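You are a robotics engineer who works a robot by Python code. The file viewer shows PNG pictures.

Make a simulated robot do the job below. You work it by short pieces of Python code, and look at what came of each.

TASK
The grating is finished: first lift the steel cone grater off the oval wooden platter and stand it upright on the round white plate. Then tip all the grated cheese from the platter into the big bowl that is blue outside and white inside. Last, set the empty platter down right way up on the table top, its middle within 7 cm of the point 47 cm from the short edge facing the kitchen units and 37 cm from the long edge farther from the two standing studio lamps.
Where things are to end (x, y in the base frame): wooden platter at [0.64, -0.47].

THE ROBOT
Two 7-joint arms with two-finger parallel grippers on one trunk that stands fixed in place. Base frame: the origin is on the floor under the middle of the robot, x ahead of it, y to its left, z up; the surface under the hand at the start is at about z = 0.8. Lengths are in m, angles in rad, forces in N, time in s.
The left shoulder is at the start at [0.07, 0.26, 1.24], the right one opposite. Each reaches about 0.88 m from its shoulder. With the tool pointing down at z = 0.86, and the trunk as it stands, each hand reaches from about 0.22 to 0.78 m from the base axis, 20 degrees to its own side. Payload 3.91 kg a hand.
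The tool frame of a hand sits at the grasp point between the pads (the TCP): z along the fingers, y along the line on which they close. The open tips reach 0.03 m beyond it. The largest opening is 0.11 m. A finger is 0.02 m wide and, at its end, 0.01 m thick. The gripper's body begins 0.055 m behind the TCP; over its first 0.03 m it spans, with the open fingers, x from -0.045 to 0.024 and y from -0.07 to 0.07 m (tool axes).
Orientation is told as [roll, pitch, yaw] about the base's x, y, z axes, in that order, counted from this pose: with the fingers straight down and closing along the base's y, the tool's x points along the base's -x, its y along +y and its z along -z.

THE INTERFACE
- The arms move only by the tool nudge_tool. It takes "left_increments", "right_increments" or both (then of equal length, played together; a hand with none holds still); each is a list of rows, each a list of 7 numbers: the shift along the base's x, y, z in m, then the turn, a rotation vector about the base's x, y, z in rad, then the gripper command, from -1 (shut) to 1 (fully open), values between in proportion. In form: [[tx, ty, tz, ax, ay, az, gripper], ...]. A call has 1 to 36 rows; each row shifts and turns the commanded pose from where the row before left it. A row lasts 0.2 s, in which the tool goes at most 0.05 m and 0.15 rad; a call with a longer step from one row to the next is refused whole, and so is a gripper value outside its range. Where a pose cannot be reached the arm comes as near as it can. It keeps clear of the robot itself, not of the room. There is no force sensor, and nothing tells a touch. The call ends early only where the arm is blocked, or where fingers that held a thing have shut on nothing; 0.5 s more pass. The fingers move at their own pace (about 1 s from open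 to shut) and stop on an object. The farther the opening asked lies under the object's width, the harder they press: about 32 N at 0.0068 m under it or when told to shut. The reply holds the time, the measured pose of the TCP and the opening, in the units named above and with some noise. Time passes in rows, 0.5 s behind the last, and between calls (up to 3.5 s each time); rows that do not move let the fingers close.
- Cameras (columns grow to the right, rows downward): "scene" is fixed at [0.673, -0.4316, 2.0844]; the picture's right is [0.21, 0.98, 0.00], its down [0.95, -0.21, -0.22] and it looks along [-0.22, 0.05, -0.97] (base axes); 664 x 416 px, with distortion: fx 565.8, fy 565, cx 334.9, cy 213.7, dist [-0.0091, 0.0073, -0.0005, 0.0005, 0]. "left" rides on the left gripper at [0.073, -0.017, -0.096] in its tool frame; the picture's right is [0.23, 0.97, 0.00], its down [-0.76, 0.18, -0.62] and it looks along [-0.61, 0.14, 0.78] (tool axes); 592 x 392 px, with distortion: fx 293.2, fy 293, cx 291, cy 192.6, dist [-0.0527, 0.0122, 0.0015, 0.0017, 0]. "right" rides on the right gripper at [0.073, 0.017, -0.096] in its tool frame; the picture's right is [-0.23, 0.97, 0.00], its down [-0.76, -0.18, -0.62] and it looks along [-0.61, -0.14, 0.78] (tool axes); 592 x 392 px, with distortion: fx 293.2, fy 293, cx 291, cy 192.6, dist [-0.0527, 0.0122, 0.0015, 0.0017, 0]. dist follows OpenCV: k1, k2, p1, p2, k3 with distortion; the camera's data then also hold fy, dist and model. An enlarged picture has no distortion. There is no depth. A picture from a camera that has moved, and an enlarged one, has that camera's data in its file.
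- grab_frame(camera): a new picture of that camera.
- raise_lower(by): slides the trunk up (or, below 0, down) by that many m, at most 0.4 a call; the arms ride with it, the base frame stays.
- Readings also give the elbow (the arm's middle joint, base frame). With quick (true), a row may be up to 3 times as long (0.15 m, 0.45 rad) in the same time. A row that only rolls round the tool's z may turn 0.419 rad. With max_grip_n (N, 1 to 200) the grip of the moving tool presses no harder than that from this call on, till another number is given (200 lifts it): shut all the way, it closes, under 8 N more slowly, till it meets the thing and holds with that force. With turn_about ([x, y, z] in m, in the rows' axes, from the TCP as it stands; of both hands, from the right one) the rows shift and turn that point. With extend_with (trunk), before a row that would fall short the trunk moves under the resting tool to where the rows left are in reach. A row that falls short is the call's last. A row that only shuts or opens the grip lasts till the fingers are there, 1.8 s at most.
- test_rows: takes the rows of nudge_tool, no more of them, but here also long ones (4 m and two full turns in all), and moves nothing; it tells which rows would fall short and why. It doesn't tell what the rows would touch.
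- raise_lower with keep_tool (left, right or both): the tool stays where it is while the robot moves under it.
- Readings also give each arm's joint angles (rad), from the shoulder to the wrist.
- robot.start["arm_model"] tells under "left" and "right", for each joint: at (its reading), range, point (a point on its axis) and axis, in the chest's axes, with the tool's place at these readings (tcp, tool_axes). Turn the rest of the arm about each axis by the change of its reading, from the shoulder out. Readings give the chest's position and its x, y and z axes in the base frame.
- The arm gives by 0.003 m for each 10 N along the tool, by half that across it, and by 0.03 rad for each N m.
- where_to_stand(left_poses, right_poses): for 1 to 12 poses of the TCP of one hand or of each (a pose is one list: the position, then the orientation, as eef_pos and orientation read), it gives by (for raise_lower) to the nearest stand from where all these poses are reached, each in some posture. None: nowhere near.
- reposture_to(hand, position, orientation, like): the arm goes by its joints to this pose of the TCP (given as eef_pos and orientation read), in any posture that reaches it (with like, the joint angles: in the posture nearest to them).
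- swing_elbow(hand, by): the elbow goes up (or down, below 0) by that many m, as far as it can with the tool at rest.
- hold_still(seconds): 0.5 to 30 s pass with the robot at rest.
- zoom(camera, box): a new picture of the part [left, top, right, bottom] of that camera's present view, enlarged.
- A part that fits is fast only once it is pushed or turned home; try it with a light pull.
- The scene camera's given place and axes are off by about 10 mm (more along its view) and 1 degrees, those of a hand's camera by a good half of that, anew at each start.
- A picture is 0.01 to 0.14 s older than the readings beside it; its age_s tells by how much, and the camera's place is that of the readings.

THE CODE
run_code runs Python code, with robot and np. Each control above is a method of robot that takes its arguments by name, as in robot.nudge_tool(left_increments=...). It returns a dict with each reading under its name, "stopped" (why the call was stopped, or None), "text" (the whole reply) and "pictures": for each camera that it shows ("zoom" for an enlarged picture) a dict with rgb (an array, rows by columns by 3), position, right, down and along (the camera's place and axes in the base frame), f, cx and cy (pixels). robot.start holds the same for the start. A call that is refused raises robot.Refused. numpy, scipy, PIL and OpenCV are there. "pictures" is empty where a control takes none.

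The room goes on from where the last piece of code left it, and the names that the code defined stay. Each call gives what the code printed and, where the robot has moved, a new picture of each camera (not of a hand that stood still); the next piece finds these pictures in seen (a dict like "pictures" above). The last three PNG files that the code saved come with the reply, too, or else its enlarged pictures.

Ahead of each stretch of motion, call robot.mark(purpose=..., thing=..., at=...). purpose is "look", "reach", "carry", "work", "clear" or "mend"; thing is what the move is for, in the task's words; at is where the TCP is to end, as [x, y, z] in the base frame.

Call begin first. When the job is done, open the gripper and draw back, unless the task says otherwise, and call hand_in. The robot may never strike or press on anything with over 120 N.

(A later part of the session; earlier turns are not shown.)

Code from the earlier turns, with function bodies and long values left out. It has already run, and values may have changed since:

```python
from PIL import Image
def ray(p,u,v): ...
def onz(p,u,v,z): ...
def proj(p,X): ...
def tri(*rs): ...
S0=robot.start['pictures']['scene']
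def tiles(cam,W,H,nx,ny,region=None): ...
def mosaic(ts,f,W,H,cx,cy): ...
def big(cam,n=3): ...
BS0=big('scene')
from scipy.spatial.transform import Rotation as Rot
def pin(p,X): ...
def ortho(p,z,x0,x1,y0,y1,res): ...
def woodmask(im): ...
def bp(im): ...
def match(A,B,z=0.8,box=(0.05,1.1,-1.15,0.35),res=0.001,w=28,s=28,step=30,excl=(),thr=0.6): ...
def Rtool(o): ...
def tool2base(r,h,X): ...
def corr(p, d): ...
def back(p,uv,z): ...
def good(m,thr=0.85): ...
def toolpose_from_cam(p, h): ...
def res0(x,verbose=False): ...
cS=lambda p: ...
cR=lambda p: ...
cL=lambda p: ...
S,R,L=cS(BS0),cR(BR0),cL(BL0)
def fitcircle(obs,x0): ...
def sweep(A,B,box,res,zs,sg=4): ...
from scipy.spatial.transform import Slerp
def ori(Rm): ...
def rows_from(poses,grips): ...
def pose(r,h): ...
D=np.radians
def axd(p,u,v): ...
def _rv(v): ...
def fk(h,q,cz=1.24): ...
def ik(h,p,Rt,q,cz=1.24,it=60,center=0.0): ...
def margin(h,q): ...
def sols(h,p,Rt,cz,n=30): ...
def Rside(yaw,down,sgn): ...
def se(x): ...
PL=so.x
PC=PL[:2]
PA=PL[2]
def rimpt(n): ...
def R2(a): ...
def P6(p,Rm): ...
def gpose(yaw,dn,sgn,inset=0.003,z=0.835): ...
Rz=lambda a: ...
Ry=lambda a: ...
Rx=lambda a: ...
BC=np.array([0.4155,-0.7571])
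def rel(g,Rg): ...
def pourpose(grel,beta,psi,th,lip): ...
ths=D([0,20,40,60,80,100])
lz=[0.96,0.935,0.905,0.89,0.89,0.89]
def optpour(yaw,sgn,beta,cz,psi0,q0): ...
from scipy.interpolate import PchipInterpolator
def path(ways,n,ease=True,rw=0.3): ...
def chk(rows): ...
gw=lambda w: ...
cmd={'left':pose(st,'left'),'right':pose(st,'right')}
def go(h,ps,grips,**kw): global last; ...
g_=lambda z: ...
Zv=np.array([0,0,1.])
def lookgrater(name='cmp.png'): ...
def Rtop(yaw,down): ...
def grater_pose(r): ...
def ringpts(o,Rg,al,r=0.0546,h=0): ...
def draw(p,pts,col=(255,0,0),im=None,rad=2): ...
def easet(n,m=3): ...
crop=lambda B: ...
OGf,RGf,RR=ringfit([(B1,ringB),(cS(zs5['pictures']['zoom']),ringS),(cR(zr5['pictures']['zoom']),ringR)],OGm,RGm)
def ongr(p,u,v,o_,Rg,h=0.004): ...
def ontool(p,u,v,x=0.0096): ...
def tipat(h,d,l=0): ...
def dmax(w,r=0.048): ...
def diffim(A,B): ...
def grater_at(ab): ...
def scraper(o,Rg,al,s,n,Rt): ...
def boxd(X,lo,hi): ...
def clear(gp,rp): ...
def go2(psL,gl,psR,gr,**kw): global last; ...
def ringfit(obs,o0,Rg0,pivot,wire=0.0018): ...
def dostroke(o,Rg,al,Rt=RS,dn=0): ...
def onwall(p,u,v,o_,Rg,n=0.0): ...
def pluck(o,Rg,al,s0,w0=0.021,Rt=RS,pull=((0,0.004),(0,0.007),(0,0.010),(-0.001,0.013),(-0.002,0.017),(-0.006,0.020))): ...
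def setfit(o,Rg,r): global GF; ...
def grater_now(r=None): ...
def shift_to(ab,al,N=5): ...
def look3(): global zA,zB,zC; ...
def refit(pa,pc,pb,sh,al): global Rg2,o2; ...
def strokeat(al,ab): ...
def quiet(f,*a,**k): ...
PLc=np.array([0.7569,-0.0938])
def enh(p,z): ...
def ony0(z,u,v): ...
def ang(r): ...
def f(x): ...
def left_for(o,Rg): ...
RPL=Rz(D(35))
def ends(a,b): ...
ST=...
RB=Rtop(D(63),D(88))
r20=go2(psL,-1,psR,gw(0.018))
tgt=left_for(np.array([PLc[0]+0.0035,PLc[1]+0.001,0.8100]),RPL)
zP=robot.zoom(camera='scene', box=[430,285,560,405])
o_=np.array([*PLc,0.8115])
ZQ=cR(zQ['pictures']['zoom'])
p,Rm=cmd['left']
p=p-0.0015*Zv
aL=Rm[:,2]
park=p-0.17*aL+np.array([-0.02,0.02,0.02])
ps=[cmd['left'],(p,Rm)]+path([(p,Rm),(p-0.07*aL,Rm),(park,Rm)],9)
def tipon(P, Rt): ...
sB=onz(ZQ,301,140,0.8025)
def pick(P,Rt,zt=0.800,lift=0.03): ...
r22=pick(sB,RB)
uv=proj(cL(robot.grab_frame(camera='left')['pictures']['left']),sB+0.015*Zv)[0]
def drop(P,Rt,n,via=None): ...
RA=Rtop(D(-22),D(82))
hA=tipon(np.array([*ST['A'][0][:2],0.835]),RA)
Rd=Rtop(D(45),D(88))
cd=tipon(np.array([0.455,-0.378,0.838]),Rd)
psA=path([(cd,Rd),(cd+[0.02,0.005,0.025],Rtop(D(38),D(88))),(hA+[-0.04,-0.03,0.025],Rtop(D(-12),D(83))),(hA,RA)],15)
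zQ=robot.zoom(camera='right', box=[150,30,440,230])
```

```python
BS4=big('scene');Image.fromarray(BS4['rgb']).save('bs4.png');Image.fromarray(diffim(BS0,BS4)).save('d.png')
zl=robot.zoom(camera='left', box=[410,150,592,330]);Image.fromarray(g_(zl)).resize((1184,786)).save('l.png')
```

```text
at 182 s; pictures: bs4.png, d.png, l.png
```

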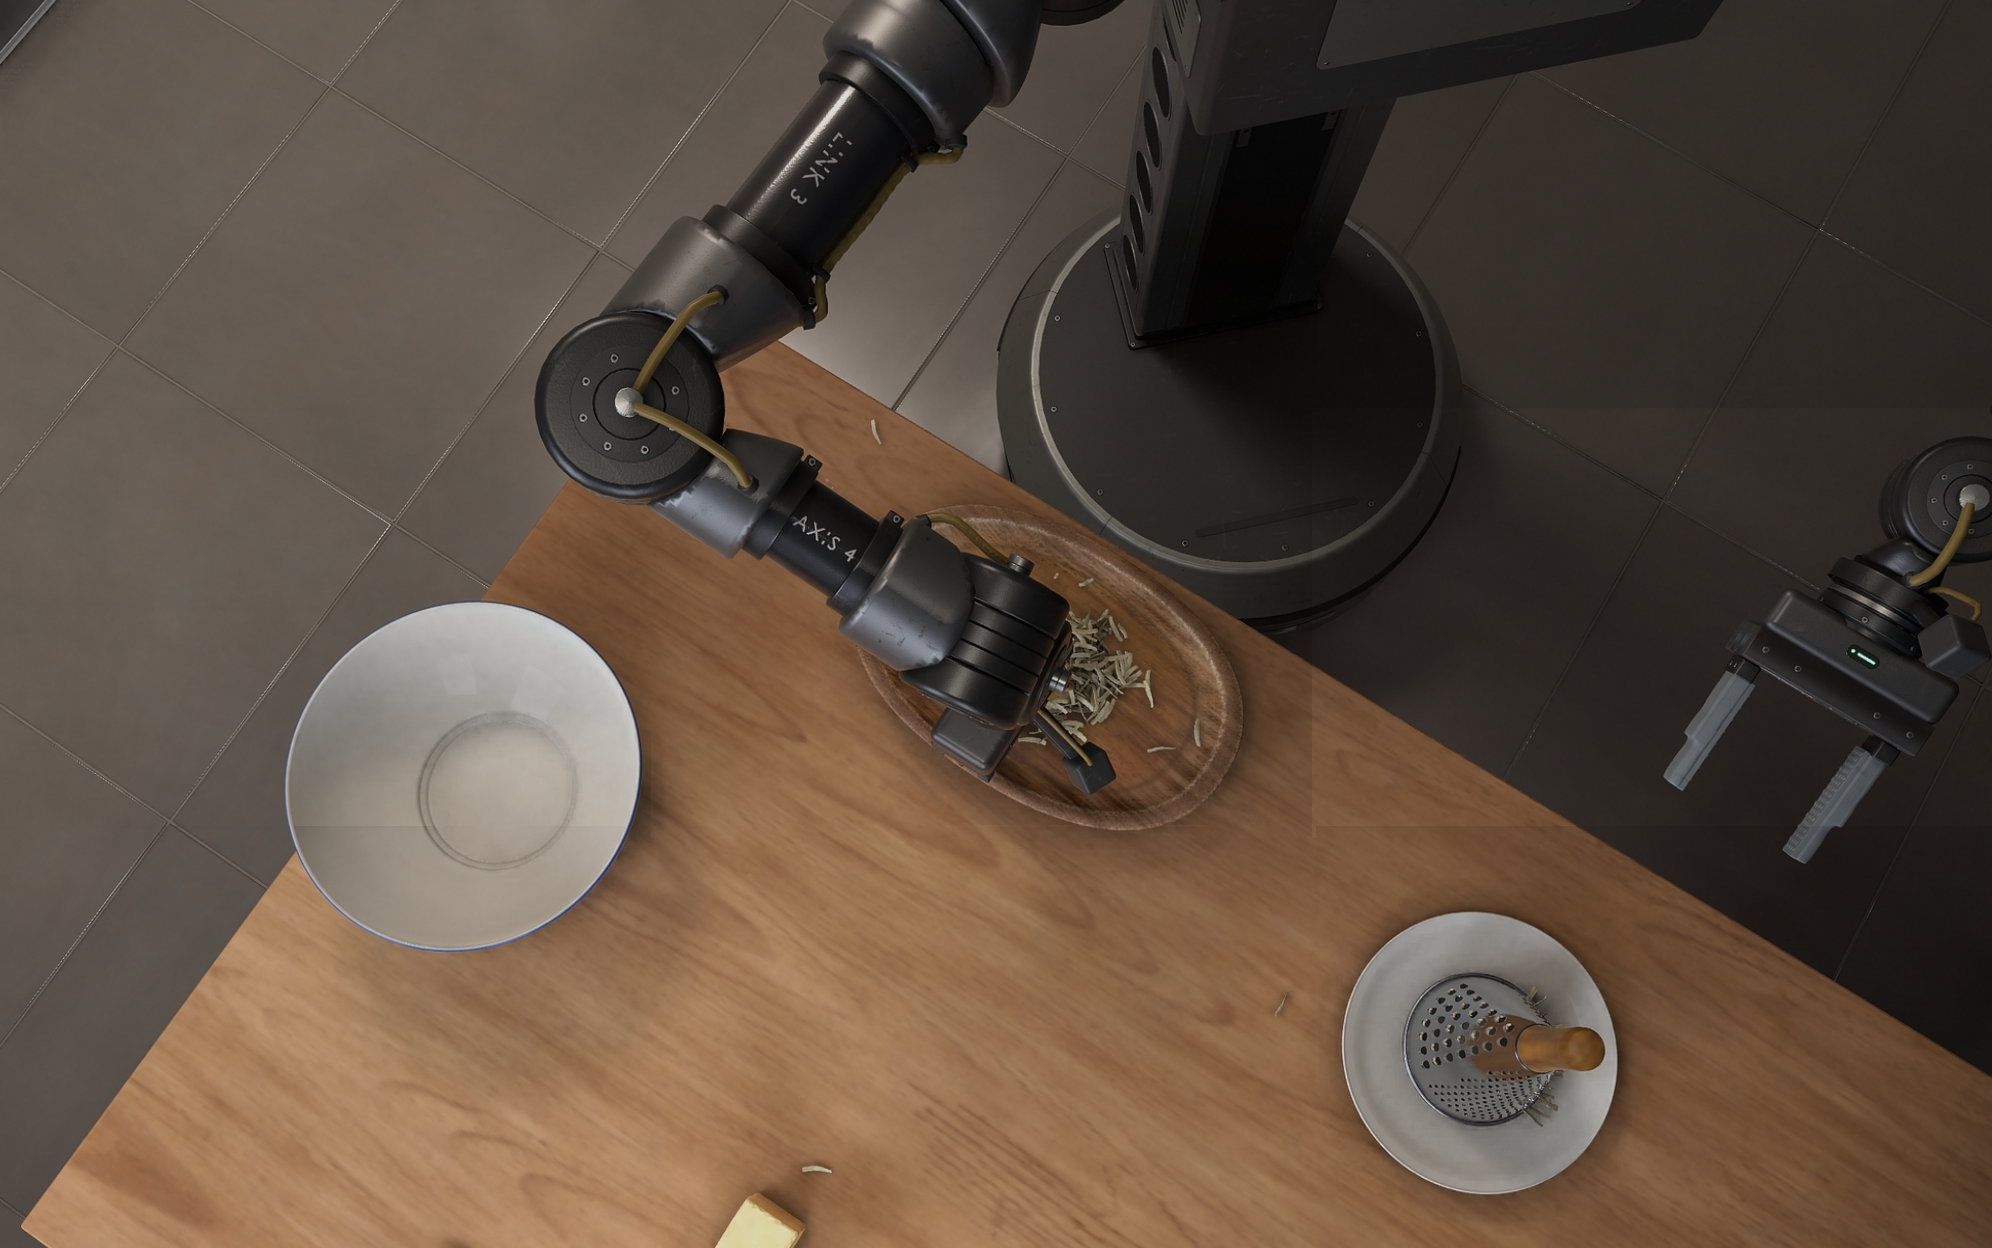

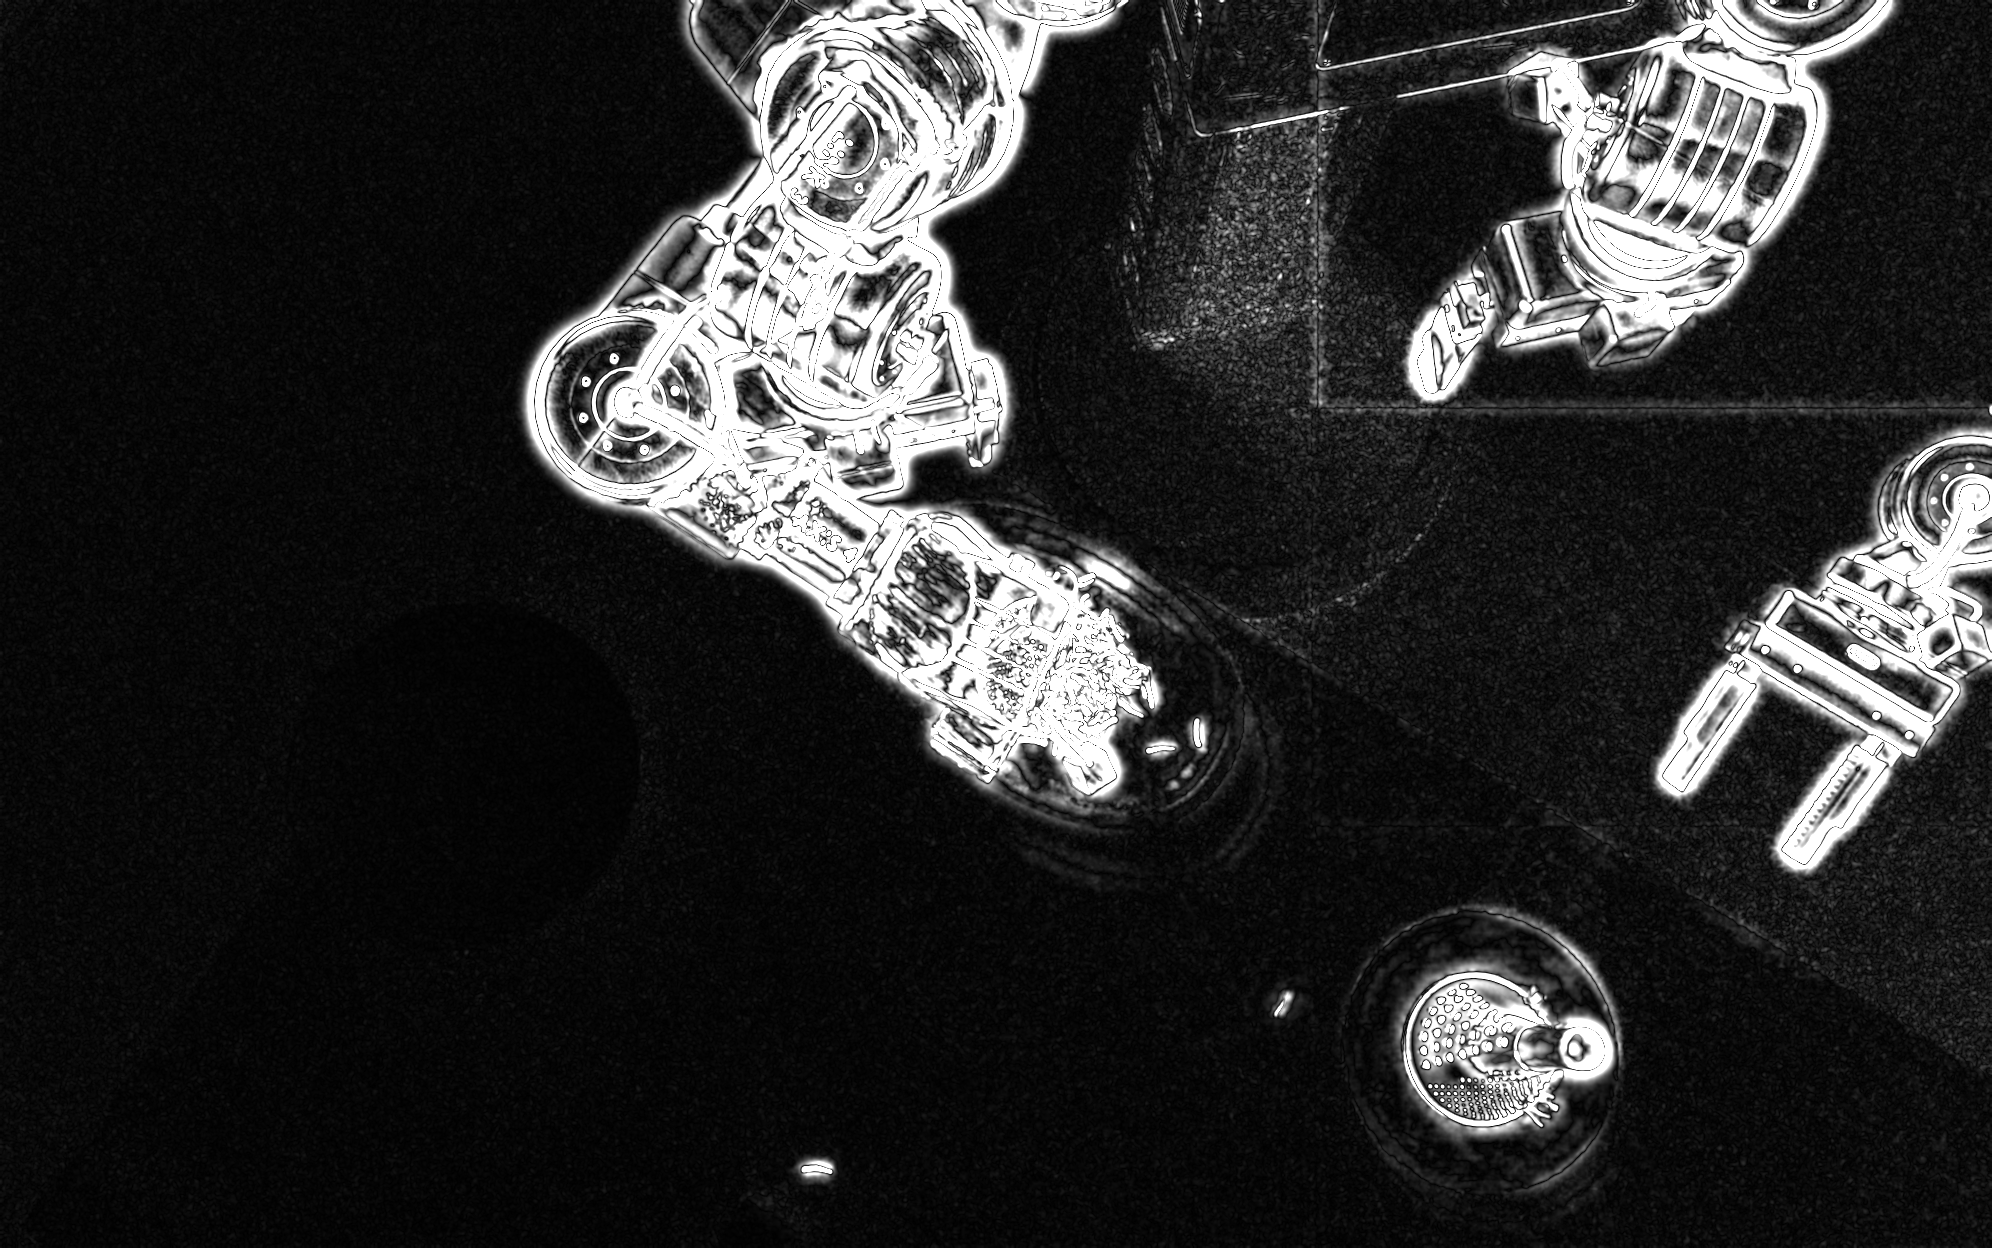

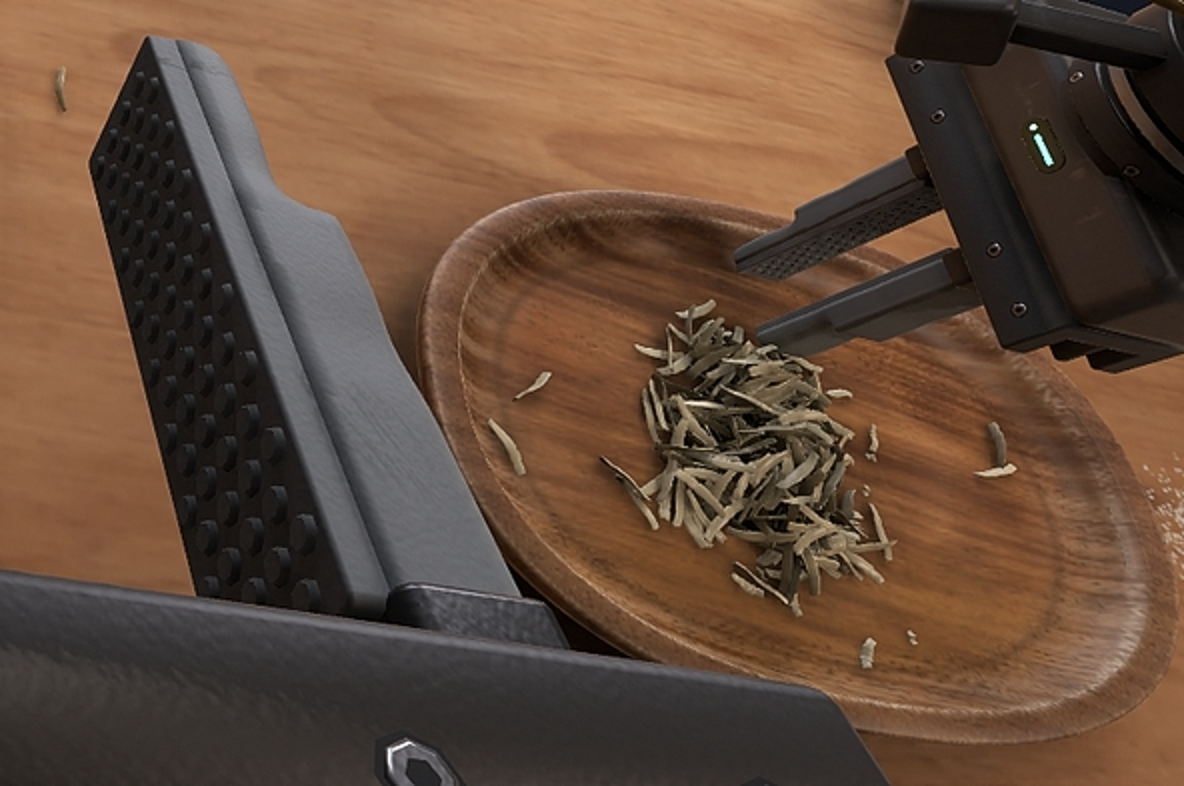

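```python
robot.mark(purpose='mend',thing='grated cheese: a stray shred on the table',at=[float(x) for x in hA])
psA[0]=cmd['right']
r24=quiet(go,'right',psA,gw(0.022))
zQ=robot.zoom(camera='right', box=[190,60,400,210]);zl=robot.zoom(camera='left', box=[410,150,592,330]);zs=robot.zoom(camera='scene', box=[270,160,430,290])
```

```text
['(15, np.float64(0.029), np.float64(0.108))', 'time_s: 185.5', 'err [-0.0016 -0.0001 -0.0024] [ 0.0004 -0.0016 -0.0025]'] None
at 185 s; pictures: scene, right, 347_zoom.png, 348_zoom.png, 349_zoom.png
```

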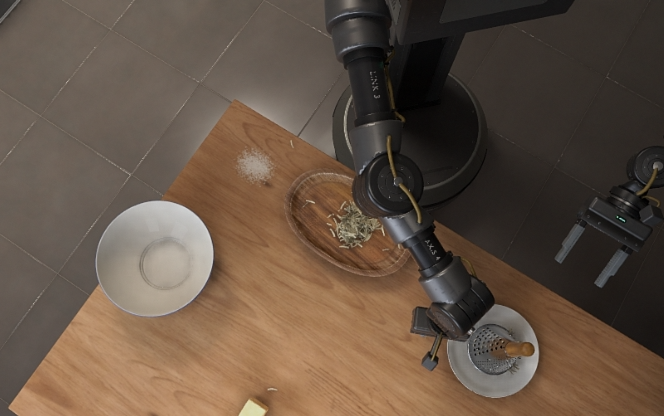

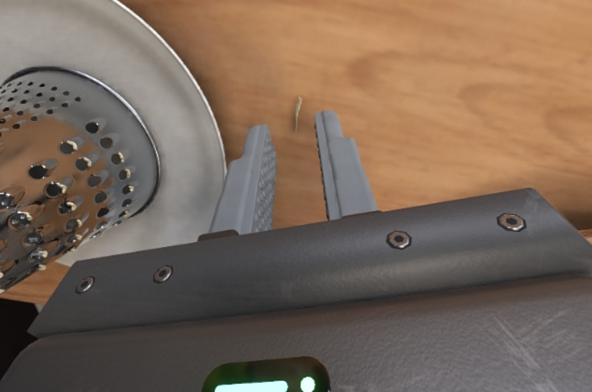

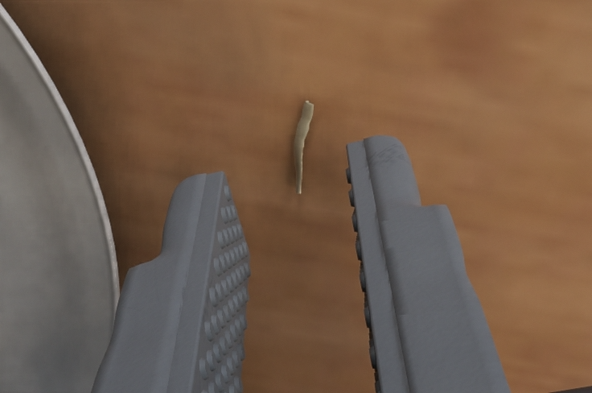

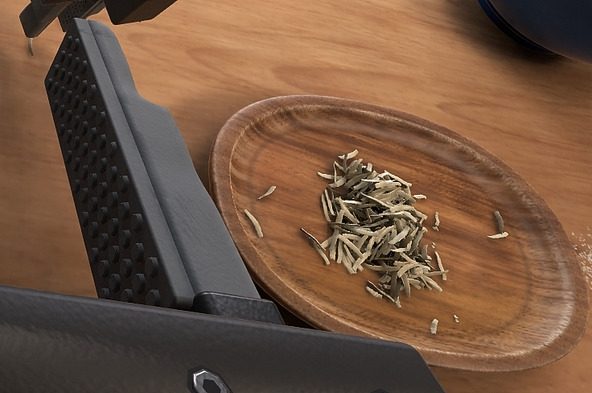

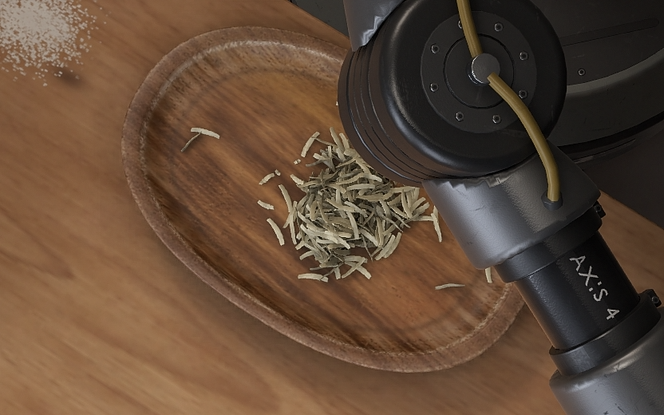

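```python
z_1=robot.zoom(camera='right', box=[300,100,375,170]);z_2=robot.zoom(camera='right', box=[220,115,295,185]);z_3=robot.zoom(camera='left', box=[325,125,400,185])
```

```text
at 185 s; pictures: 351_zoom.png, 352_zoom.png, 353_zoom.png
```

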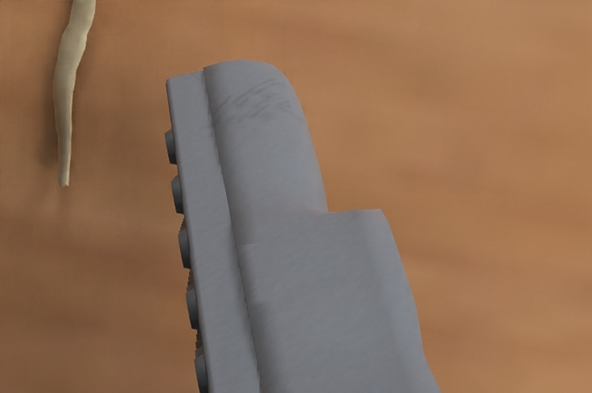

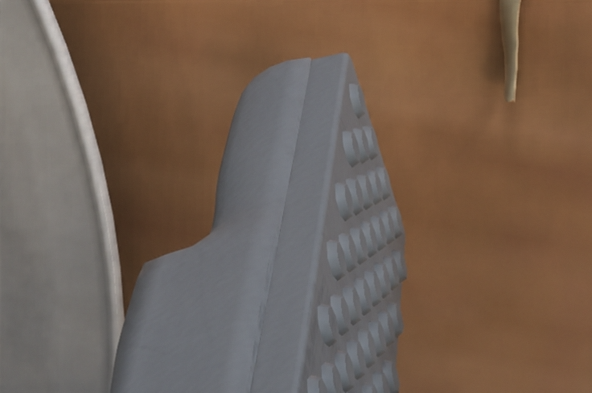

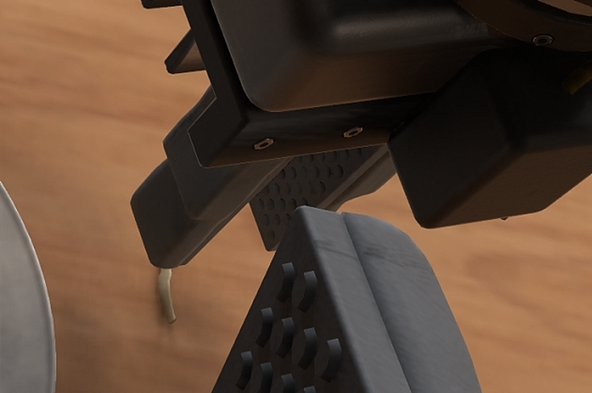

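```python
ZQ=cR(zQ['pictures']['zoom']);print(tri(ray(ZQ,308,101),ray(S,1276,1016)),tri(ray(ZQ,300,193),ray(S,1288,992),ray(cL(z_3['pictures']['zoom']),172,322)))
sA=(onz(ZQ,308,101,0.8025)+onz(ZQ,300,193,0.8025))/2;print(sA)
def pick(P,Rt,zt=0.799,lift=0.03,w=0.002,w0=0.016):
    e=np.clip(pose(last,'right')[0]-cmd['right'][0],-0.001,0.001);e[2]=0
    c=tipon(np.array([P[0],P[1],zt]),Rt)-e
    robot.mark(purpose='mend',thing='grated cheese: a stray shred on the table',at=[float(x) for x in c])
    ps=path([cmd['right'],(c+0.004*Zv,Rt)],4)+[(c,Rt),(c,Rt),(c,Rt),(c+0.006*Zv,Rt),(c+0.018*Zv,Rt),(c+lift*Zv,Rt)]
    return quiet(go,'right',ps,[gw(w0)]*6+[gw(w)]*4,max_grip_n=5)
RA2=Rtop(D(-34),D(87))
print(robot.test_rows(right_increments=rows_from([cmd['right'],(tipon(np.array([*sA[:2],0.799]),RA2),RA2)],[0]))['text'])
r25=pick(sA,RA2);print(r25['right_grip_width'])
zQ=robot.zoom(camera='right', box=[220,70,370,170]);z_3=robot.zoom(camera='left', box=[325,125,400,185])
```

```text
(array([ 0.7024, -0.2291,  0.7949]), [0.0019626696315432654, 0.0019626696315433022]) (array([ 0.6874, -0.2169,  0.8021]), [0.0016311289652434673, 0.0016720830736601583, 0.00023573754404162235])
[ 0.6959 -0.2254  0.8025]
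every row is in reach
['(10, np.float64(0.012), np.float64(0.082))', 'time_s: 188.7', 'err [-0.0011 -0.0002 -0.0013] [-0.0043 -0.0027 -0.0043]'] None
0.0
at 189 s; pictures: scene, right, 356_zoom.png, 357_zoom.png
```

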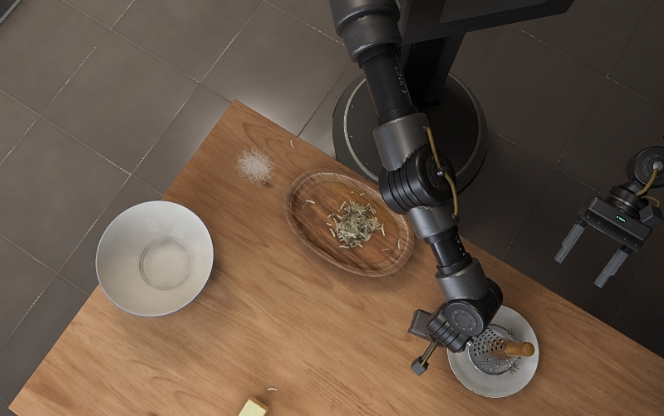

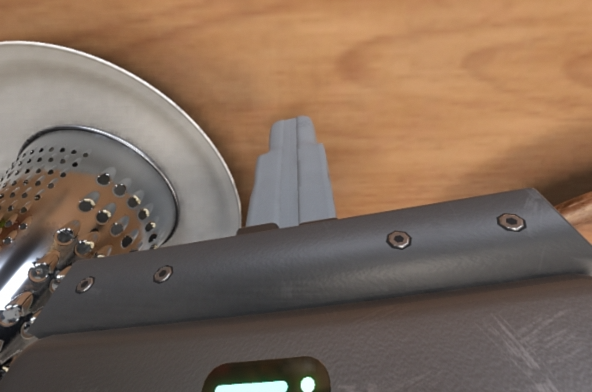

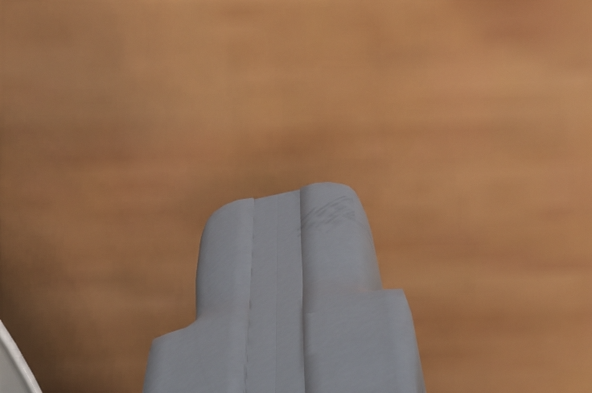

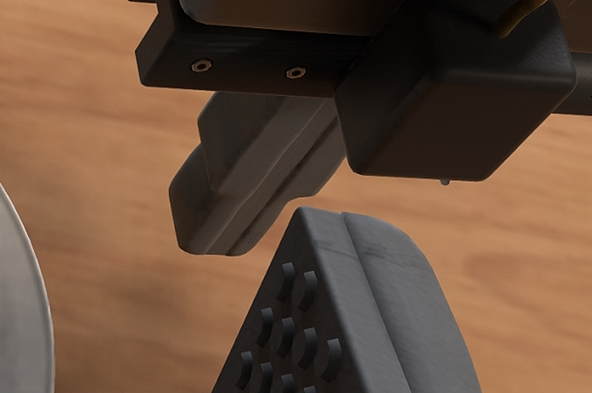

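```python
sA2=onz(cL(z_3['pictures']['zoom']),444,183,0.8025);print(sA2,proj(cS(S0),sA2),proj(cR(seen['right']),sA2))
zs=robot.zoom(camera='scene', box=[340,270,480,390]);zQ=robot.zoom(camera='right', box=[300,0,592,210]);zl=robot.zoom(camera='left', box=[310,80,480,220])
```

```text
[ 0.6764 -0.3234  0.8025] [[380.749  336.3082]] [[467.4086   7.273 ]]
at 190 s; pictures: 359_zoom.png, 360_zoom.png, 361_zoom.png
```

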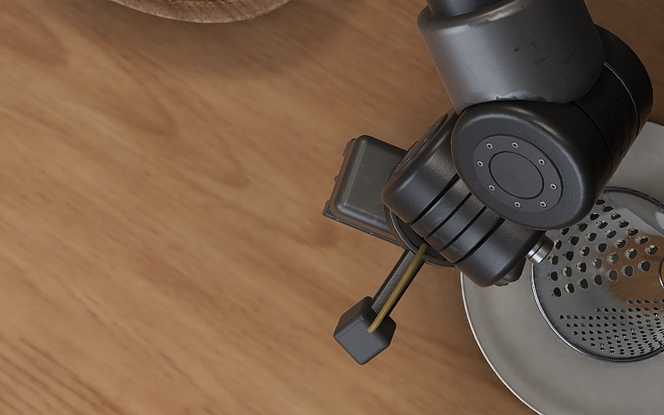

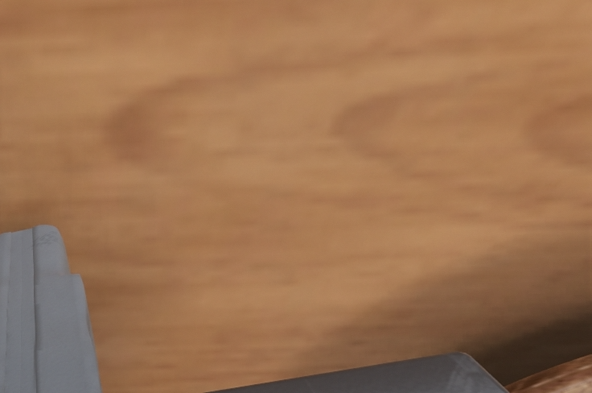

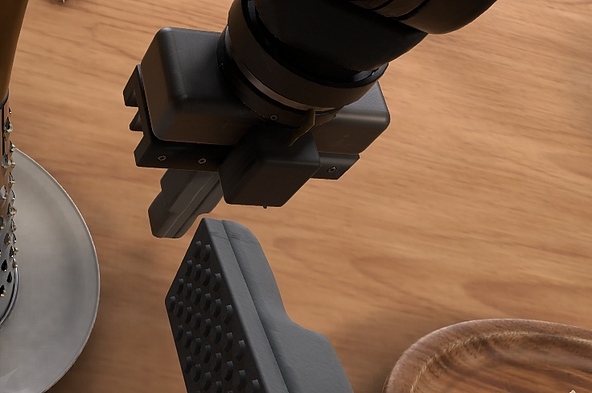

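```python
zl_b=robot.zoom(camera='left', box=[410,180,592,330])
Rd=Rtop(D(-30),D(88))
r26=drop((0.492,-0.302),Rd,10)
zQ=robot.zoom(camera='right', box=[150,30,440,230]);zl=robot.zoom(camera='left', box=[410,180,592,330])
```

```text
['(11, np.float64(0.041), np.float64(0.012))', 'time_s: 192.2', 'err [-0.0009 -0.0004 -0.0005] [-0.0031  0.0005  0.0019]'] None
at 192 s; pictures: scene, right, 362_zoom.png, 364_zoom.png, 365_zoom.png
```

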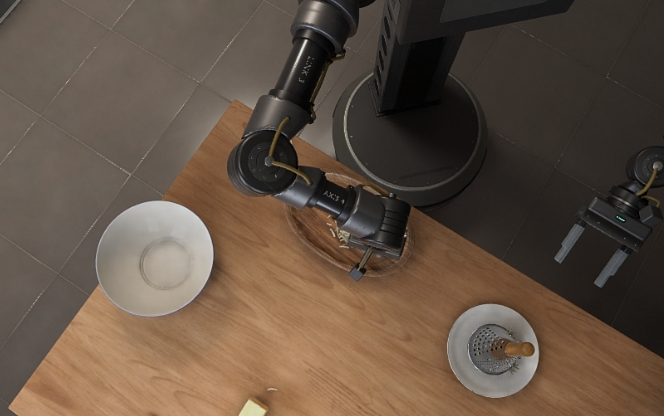

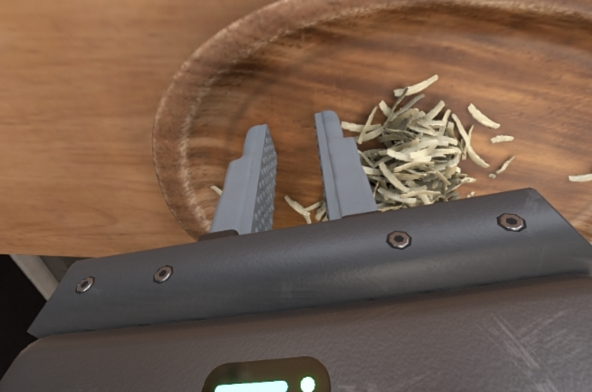

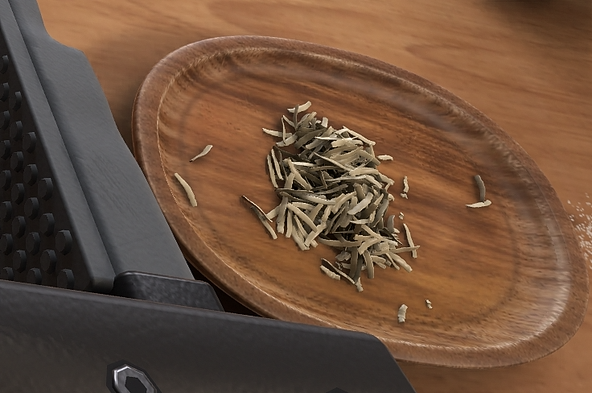

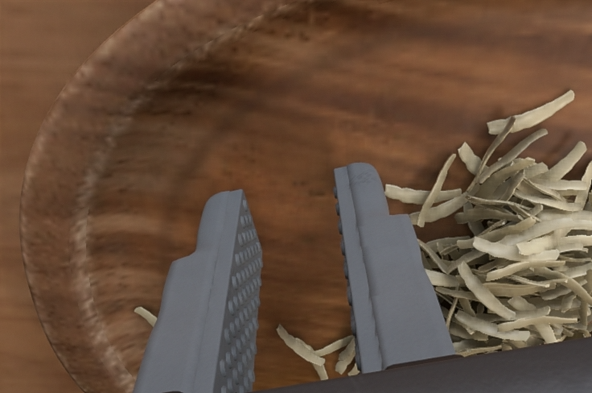

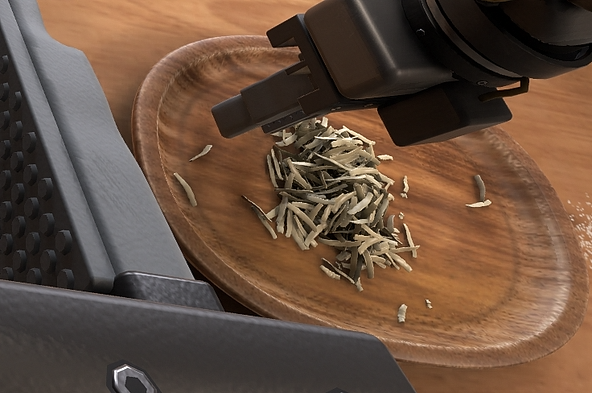

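```python
g,Rg=gpose(-35,32,-1)
robot.mark(purpose='reach',thing='oval wooden platter',at=[float(x) for x in g])
last=robot.raise_lower(by=0.17);print(last['text'])
cmd['left']=pose(last,'left');cmd['right']=pose(last,'right');CZ=last['chest position'][2]
for yaw in (-38,-35,-32,-28):
  for sgn in (1,-1):
    g,Rg=gpose(yaw,32,sgn)
    ps=path([cmd['right'],(g-0.06*Rg[:,2]+0.03*Zv,Rg)],10)+[(g-0.05*Rg[:,2],Rg),(g,Rg),(g+0.04*Zv,Rg)]
    print(yaw,sgn,robot.test_rows(right_increments=rows_from(ps,[1]*33))['text'][:250])
```

```text
time_s: 194.8
left_eef_pos: [0.6279, 0.0401, 1.2587]
left_orientation: [0.012, 1.187, 2.363]
left_grip_width: 0.0694
left_joint angles: [1.567, 0.602, -1.758, 1.915, -0.223, -0.503, -1.426]
left_elbow: [0.3993, 0.4494, 1.4031]
right_eef_pos: [0.4906, -0.3006, 1.0372]
right_orientation: [0.003, 0.036, 2.62]
right_grip_width: 0.0221
right_joint angles: [1.557, 0.705, -1.958, 1.826, -1.194, -0.143, 0.054]
right_elbow: [0.3746, -0.4814, 1.3939]
trunk travel left (down, up): [-0.92, 0.02]
chest position: [0.0005, -0.0003, 1.4096]
chest axes: [[1.0, 0.0, -0.0007], [0.0, 1.0, 0.0001], [0.0007, -0.0001, 1.0]]
-38 1 right hand would fall short: row 6, 7, 8, 9, 10, 11, 12, 13 (row 6: joint 3, 5 at its end (1 is at the shoulder); short by 0.02 m and 0.14 rad; another posture of the arm reaches the last pose; with extend_with the robot looks for a place from which 
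-38 -1 right hand would fall short: row 6, 7, 8, 9, 10, 11, 12, 13 (row 6: joint 3, 5 at its end (1 is at the shoulder); short by 0.033 m and 0.244 rad; another posture of the arm reaches the last pose; with extend_with the robot looks for a place from whic
-35 1 right hand would fall short: row 6, 7, 8, 9, 10, 11, 12, 13 (row 6: joint 3, 5 at its end (1 is at the shoulder); short by 0.026 m and 0.157 rad; another posture of the arm reaches the last pose; with extend_with the robot looks for a place from whic
-35 -1 right hand would fall short: row 6, 7, 8, 9, 10, 11, 12, 13 (row 6: joint 5 at its end (1 is at the shoulder); short by 0.036 m and 0.244 rad; another posture of the arm reaches the last pose; with extend_with the robot looks for a place from which t
-32 1 right hand would fall short: row 6, 7, 8, 9, 10, 11, 12, 13 (row 6: joint 3, 5 at its end (1 is at the shoulder); short by 0.031 m and 0.209 rad; another posture of the arm reaches the last pose; with extend_with the robot looks for a place from whic
-32 -1 right hand would fall short: row 6, 7, 8, 9, 10, 11, 12, 13 (row 6: the arm can't take that pose from this posture; short by 0.037 m and 0.244 rad; another posture of the arm reaches the last pose; with extend_with the robot looks for a place from wh
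-28 1 right hand would fall short: row 6, 7, 8, 9, 10, 11, 12, 13 (row 6: joint 3, 5 at its end (1 is at the shoulder); short by 0.037 m and 0.244 rad; another posture of the arm reaches the last pose; with extend_with the robot looks for a place from whic
-28 -1 right hand would fall short: row 6, 7, 8, 9, 10, 11, 12, 13 (row 6: the arm can't take that pose from this posture; short by 0.038 m and 0.244 rad; another posture of the arm reaches the last pose; with extend_with the robot looks for a place from wh
at 195 s; pictures: scene, right, left
```

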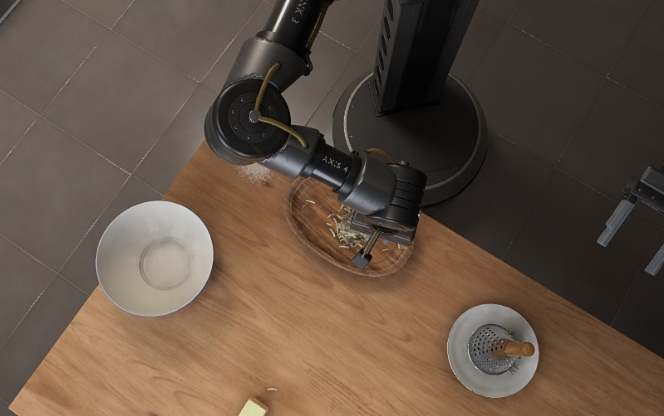

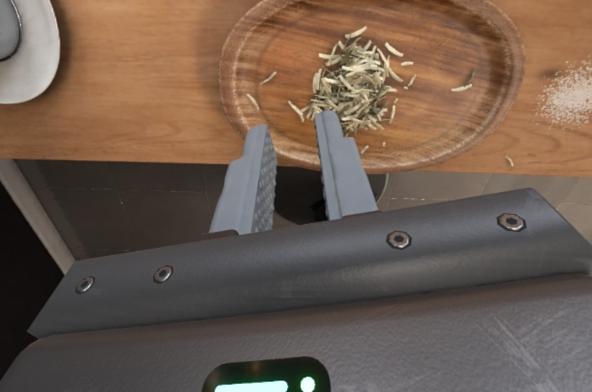

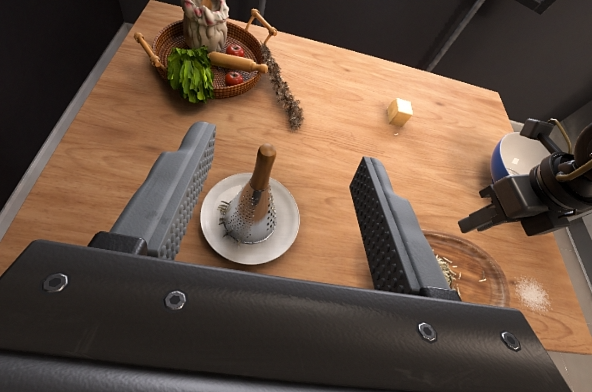

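```python
CZ=1.41;qn=np.array(last['right_joint angles'])
def ikc(p,Rt,q,n=12,c=0.25):
    for _ in range(n): q,e=ik('right',p,Rt,q,CZ,center=c)
    return q,e
for yaw in (-38,-35,-32):
    g,Rg=gpose(yaw,32,-1)
    for nm,p in (('pre',g-0.055*Rg[:,2]),('grasp',g),('lift',g+0.05*Zv),('lift2',g+np.array([0,-0.08,0.13]))):
        q,e=ikc(p,Rg,[-0.4,0.15,-0.57,1.67,1.07,-0.39,-1.3]);pts=fk('right',q,CZ)[2];print(yaw,nm,q.round(2),'elbow',pts[3].round(2),'j5',pts[4].round(2),round(e,4))
    print(robot.where_to_stand(right_poses=[P6(g,Rg),P6(g-0.055*Rg[:,2],Rg),P6(g+[0,0,.05],Rg)])['text'])
g,Rg=gpose(-35,32,-1);pre=g-0.055*Rg[:,2]
qt,_=ikc(pre,Rg,[-0.4,0.15,-0.57,1.67,1.07,-0.39,-1.3])
for t in np.linspace(0,1,11):
    q=qn+(qt-qn)*t;p,Rm,pts,_=fk('right',q,CZ);print(round(t,1),p,Rm[:,2].round(2),'elbow',pts[3].round(2),'wrist',pts[5].round(2))
for n_,z_ in (('col',0.2),):
    for uv in [(1133,346),(1320,305),(1107,245)]: print([onz(S,*uv,z).round(3) for z in (0.1,0.2)])
print(tri(ray(S,1198,133),(lambda o,r:(o-[0,0,0.17],r))(*ray(cS(seen['scene']),408,2))))
```

```text
-38 pre [-0.52 -0.04 -0.5   1.8   1.1  -0.22 -1.49] elbow [-0.09 -0.23  1.07] j5 [ 0.1  -0.12  0.99] 0.0
-38 grasp [-0.41  0.03 -0.47  1.66  1.05 -0.28 -1.38] elbow [-0.05 -0.26  1.05] j5 [ 0.13 -0.15  0.96] 0.0
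-38 lift [-0.46 -0.   -0.45  1.88  1.08 -0.34 -1.57] elbow [-0.07 -0.25  1.06] j5 [ 0.13 -0.15  1.  ] 0.0
-38 lift2 [-0.52  0.06 -0.24  2.21  0.99 -0.58 -1.74] elbow [-0.09 -0.27  1.07] j5 [ 0.14 -0.22  1.06] 0.0
by: 0.0
-35 pre [-0.55  0.03 -0.52  1.83  1.06 -0.24 -1.46] elbow [-0.11 -0.26  1.07] j5 [ 0.08 -0.14  0.99] 0.0
-35 grasp [-0.44  0.09 -0.49  1.69  1.02 -0.3  -1.34] elbow [-0.07 -0.28  1.06] j5 [ 0.12 -0.17  0.96] 0.0
-35 lift [-0.49  0.07 -0.46  1.9   1.04 -0.36 -1.53] elbow [-0.08 -0.27  1.06] j5 [ 0.12 -0.17  1.  ] 0.0
-35 lift2 [-0.57  0.14 -0.24  2.23  0.93 -0.6  -1.65] elbow [-0.11 -0.31  1.08] j5 [ 0.12 -0.24  1.06] 0.0
by: 0.0
-32 pre [-0.58  0.1  -0.53  1.85  1.03 -0.25 -1.43] elbow [-0.11 -0.28  1.08] j5 [ 0.07 -0.16  0.99] 0.0
-32 grasp [-0.46  0.16 -0.51  1.71  0.98 -0.3  -1.31] elbow [-0.07 -0.3   1.06] j5 [ 0.1  -0.19  0.96] 0.0
-32 lift [-0.52  0.14 -0.47  1.92  1.   -0.37 -1.48] elbow [-0.09 -0.3   1.07] j5 [ 0.1  -0.19  1.  ] 0.0
-32 lift2 [-0.61  0.23 -0.24  2.23  0.88 -0.6  -1.55] elbow [-0.12 -0.34  1.09] j5 [ 0.1  -0.27  1.06] 0.0
by: 0.0
0.0 [ 0.4909 -0.3015  1.0379] [ 0.03 -0.02 -1.  ] elbow [ 0.38 -0.48  1.39] wrist [ 0.49 -0.3   1.23]
0.1 [ 0.4704 -0.1801  0.9983] [ 0.01  0.29 -0.96] elbow [ 0.38 -0.46  1.33] wrist [ 0.47 -0.24  1.18]
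0.2 [ 0.4429 -0.0679  0.99  ] [-0.    0.58 -0.81] elbow [ 0.37 -0.44  1.27] wrist [ 0.44 -0.18  1.14]
0.3 [0.4228 0.0219 1.0085] [ 0.04  0.81 -0.59] elbow [ 0.35 -0.42  1.2 ] wrist [ 0.42 -0.13  1.12]
0.4 [0.4206 0.0786 1.0405] [ 0.16  0.93 -0.34] elbow [ 0.31 -0.39  1.15] wrist [ 0.39 -0.1   1.1 ]
0.5 [0.4373 0.0955 1.0674] [ 0.37  0.92 -0.12] elbow [ 0.25 -0.37  1.1 ] wrist [ 0.37 -0.08  1.09]
0.6 [0.4631 0.0714 1.0716] [ 0.62  0.78 -0.01] elbow [ 0.19 -0.35  1.06] wrist [ 0.35 -0.08  1.07]
0.7 [0.4788 0.0107 1.0436] [ 0.85  0.53 -0.03] elbow [ 0.12 -0.32  1.04] wrist [ 0.32 -0.09  1.05]
0.8 [ 0.4621 -0.0766  0.9869] [ 0.96  0.2  -0.16] elbow [ 0.04 -0.3   1.03] wrist [ 0.28 -0.12  1.02]
0.9 [ 0.3955 -0.1769  0.9184] [ 0.92 -0.15 -0.36] elbow [-0.03 -0.28  1.05] wrist [ 0.22 -0.15  0.99]
1.0 [ 0.2741 -0.2749  0.8641] [ 0.69 -0.49 -0.53] elbow [-0.11 -0.26  1.07] wrist [ 0.14 -0.18  0.96]
[array([-0.116, -0.084,  0.1  ]), array([-0.076, -0.101,  0.2  ])]
[array([-0.119,  0.159,  0.1  ]), array([-0.079,  0.129,  0.2  ])]
[array([-0.256, -0.084,  0.1  ]), array([-0.209, -0.102,  0.2  ])]
(array([ 0.0258, -0.1274,  0.8659]), [0.0008279994605542989, 0.000827999460554361])
at 195 s; pictures: scene
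```

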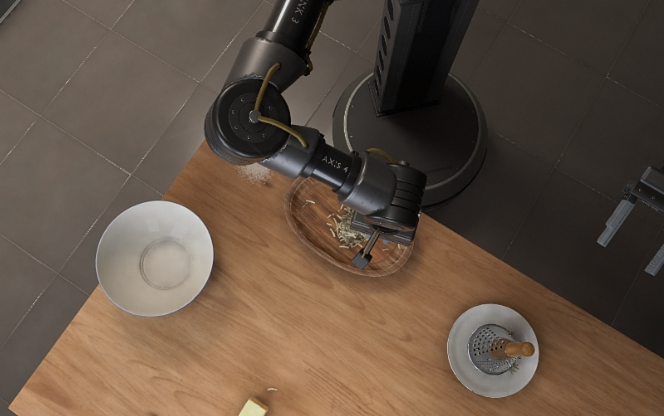

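```python
def Rroll(yaw,down,roll): return Rtop(D(yaw),D(down))@Rz(D(roll))
print(np.allclose(Rroll(-35,32,90),Rg),np.allclose(Rroll(-35,32,-90),Rg))
def eul_path(keys,n):
    K=np.array(keys,float);Rs=Rot.from_matrix([Rroll(*k[3:]) for k in K])
    d=np.maximum(np.linalg.norm(np.diff(K[:,:3],axis=0),axis=1),0.3*(Rs[1:]*Rs[:-1].inv()).magnitude());s=np.r_[0,np.cumsum(d)]/d.sum()
    f=PchipInterpolator(s,K);tt=np.linspace(0,1,200);Y=f(tt);Rs=Rot.from_matrix([Rroll(*k[3:]) for k in Y])
    d=np.hypot(np.linalg.norm(np.diff(Y[:,:3],axis=0),axis=1),0.3*(Rs[1:]*Rs[:-1].inv()).magnitude());c=np.r_[0,np.cumsum(d)]/d.sum()
    return [(k[:3],Rroll(*k[3:])) for k in f(np.interp(easet(n),c,tt))]
p0=cmd['right'][0];cands={}
for vy in (-20,0,20):
  for vd in (25,45):
    for vp in ((0.46,-0.29,1.0),(0.40,-0.27,0.97)):
        ps=eul_path([[*p0,-30,88,0],[*vp,vy,vd,55],[*pre,-35,32,90]],24);ps[0]=cmd['right'];cands[(vy,vd,vp[0])]=ps
        q=qn.copy();em=0
        for p,Rm in ps: q,e=ik('right',p,Rm,q,CZ,center=0.05);em=max(em,e)
        print(vy,vd,vp,q.round(2),round(em,3),chk(rows_from(ps,[1]*33))[2],robot.test_rows(right_increments=rows_from(ps+[(g,Rg),(g+0.05*Zv,Rg),(g+np.array([0,-0.08,0.13]),Rg)],[1]*33))['text'][:150])
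```

```text
True False
-20 25 (0.46, -0.29, 1.0) [ 0.94 -0.4  -2.57  2.33 -1.47 -1.14  3.  ] 0.466 0.123 right hand would fall short: row 9, 10, 11, 12, 13, 14, 15, 16, 17, 18, 19, 20, 21, 22, 23, 24, 25, 26, 27 (row 9: joint 3, 5 at its end (1 is at the 
-20 25 (0.4, -0.27, 0.97) [ 0.95 -0.4  -2.57  2.31 -1.47 -1.14  3.  ] 0.459 0.117 right hand would fall short: row 9, 10, 11, 12, 13, 14, 15, 16, 17, 18, 19, 20, 21, 22, 23, 24, 25, 26, 27 (row 9: joint 3, 5 at its end (1 is at the 
-20 45 (0.46, -0.29, 1.0) [ 0.95 -0.4  -2.57  2.33 -1.47 -1.15  3.  ] 0.465 0.108 right hand would fall short: row 12, 13, 14, 15, 16, 17, 18, 19, 20, 21, 22, 23, 24, 25, 26, 27 (row 12: joint 3, 5 at its end (1 is at the shoulder);
-20 45 (0.4, -0.27, 0.97) [ 0.96 -0.4  -2.57  2.33 -1.47 -1.15  3.  ] 0.464 0.1 right hand would fall short: row 11, 12, 13, 14, 15, 16, 17, 18, 19, 20, 21, 22, 23, 24, 25, 26, 27 (row 11: joint 3, 5 at its end (1 is at the should
0 25 (0.46, -0.29, 1.0) [-0.43  0.19 -0.79  1.8   1.34 -0.34 -1.38] 0.0 0.127 every row is in reach
0 25 (0.4, -0.27, 0.97) [ 0.73  0.43 -2.35  1.89 -0.13 -2.01  1.34] 0.024 0.122 right hand would fall short: row 15, 16, 17, 18, 19, 20, 21, 22, 23, 24 (row 15: joint 3, 6 at its end (1 is at the shoulder); short by 0.019 m and 0.
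0 45 (0.46, -0.29, 1.0) [-0.43  0.2  -0.8   1.79  1.35 -0.35 -1.38] 0.0 0.111 every row is in reach
0 45 (0.4, -0.27, 0.97) [-0.42  0.2  -0.8   1.79  1.35 -0.35 -1.38] 0.0 0.102 right hand would fall short: row 9, 10, 11, 12, 13, 14, 15 (row 9: the arm can't take that pose from this posture; short by 0.004 m and 0.017 rad; ano
20 25 (0.46, -0.29, 1.0) [-0.41  0.21 -0.82  1.79  1.37 -0.36 -1.37] 0.0 0.14 every row is in reach
20 25 (0.4, -0.27, 0.97) [-0.42  0.2  -0.81  1.79  1.36 -0.35 -1.38] 0.0 0.134 every row is in reach
20 45 (0.46, -0.29, 1.0) [-0.41  0.21 -0.83  1.79  1.38 -0.36 -1.37] 0.0 0.122 every row is in reach
20 45 (0.4, -0.27, 0.97) [-0.42  0.2  -0.81  1.79  1.36 -0.35 -1.37] 0.0 0.12 every row is in reach
at 195 s; pictures: scene
```

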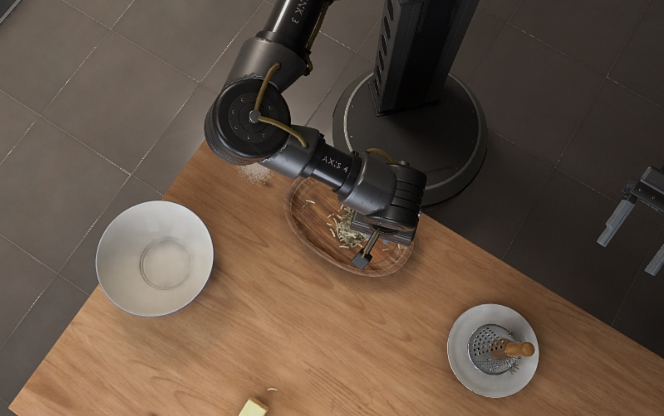

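```python
GY=-36;GD=32
g,Rg=gpose(GY,GD,-1);pre=g-0.055*Rg[:,2]-0.008*Zv
psR=eul_path([[*p0,-30,88,0],[0.45,-0.285,1.0,15,42,55],[*(pre+[0.025,0.01,0.045]),-28,33,85],[*pre,GY,GD,90]],25);psR[0]=cmd['right']
def handpts(w):
    P=[[x,s*(w/2+d),z] for x in (-.01,.01) for s in (-1,1) for d,z in ((0,.03),(.01,.03),(.015,0),(.015,-.03))]
    return np.array(P+[[x,y,z] for x in (-.045,.024) for y in (-.065,.065) for z in (-.055,-.1)]+[[.095,y,-.085] for y in (0,.035)])
def platd(X):
    d=(X[:,:2]-PC)@R2(PA);rho=(np.abs(d[:,0]/PL[3])**PL[5]+np.abs(d[:,1]/PL[4])**PL[5])**(1/PL[5])
    return np.hypot(np.maximum(0,(rho-1)*0.105),np.maximum(0,X[:,2]-0.84)).min()
print([round(float(platd(p+handpts(0.045)@Rm.T)),3) for p,Rm in psR]);print(min((p+handpts(0.045)@Rm.T)[:,2].min() for p,Rm in psR))
print(chk(rows_from(psR,[1]*33)),robot.test_rows(right_increments=rows_from(psR,[1]*33))['text'])
grel=rel(g,Rg)
for beta,psis in ((-30,[22,28,35,42,50,60]),(-30,[30,38,46,55,65,75]),(180,[218,209,202,194,184,176])):
    pp=[pourpose(grel,D(beta),D(a),th,np.array([*BC,z])) for a,th,z in zip(psis,ths,lz)]
    gpl=g+np.array([0.64,-0.47,0])-np.array([*PC,0])
    ps=psR[::3]+[psR[-1],(g,Rg),(g+0.05*Zv,Rg),(g+np.array([0,-0.1,0.13]),Rg)]+pp+pp[-2::-2]+[(gpl+0.13*Zv,Rg),(gpl,Rg),(gpl-0.08*Rg[:,2],Rg)]
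    print(beta,len(ps),robot.test_rows(right_increments=rows_from(ps,[1]*36))['text'])
```

```text
[0.167, 0.166, 0.164, 0.161, 0.156, 0.15, 0.144, 0.138, 0.131, 0.124, 0.115, 0.106, 0.099, 0.091, 0.084, 0.077, 0.069, 0.061, 0.052, 0.043, 0.035, 0.028, 0.025, 0.026, 0.023, 0.02]
0.8126864184807462
(25, np.float64(0.02), np.float64(0.115)) every row is in reach
-30 25 right hand would fall short: row 18 (row 18: joint 1 at its end (1 is at the shoulder); short by 0.005 m and 0.035 rad; another posture of the arm reaches the last pose; with extend_with the robot looks for a place from which the rows are in reach)
-30 25 every row is in reach
180 25 every row is in reach
at 195 s; pictures: scene
```

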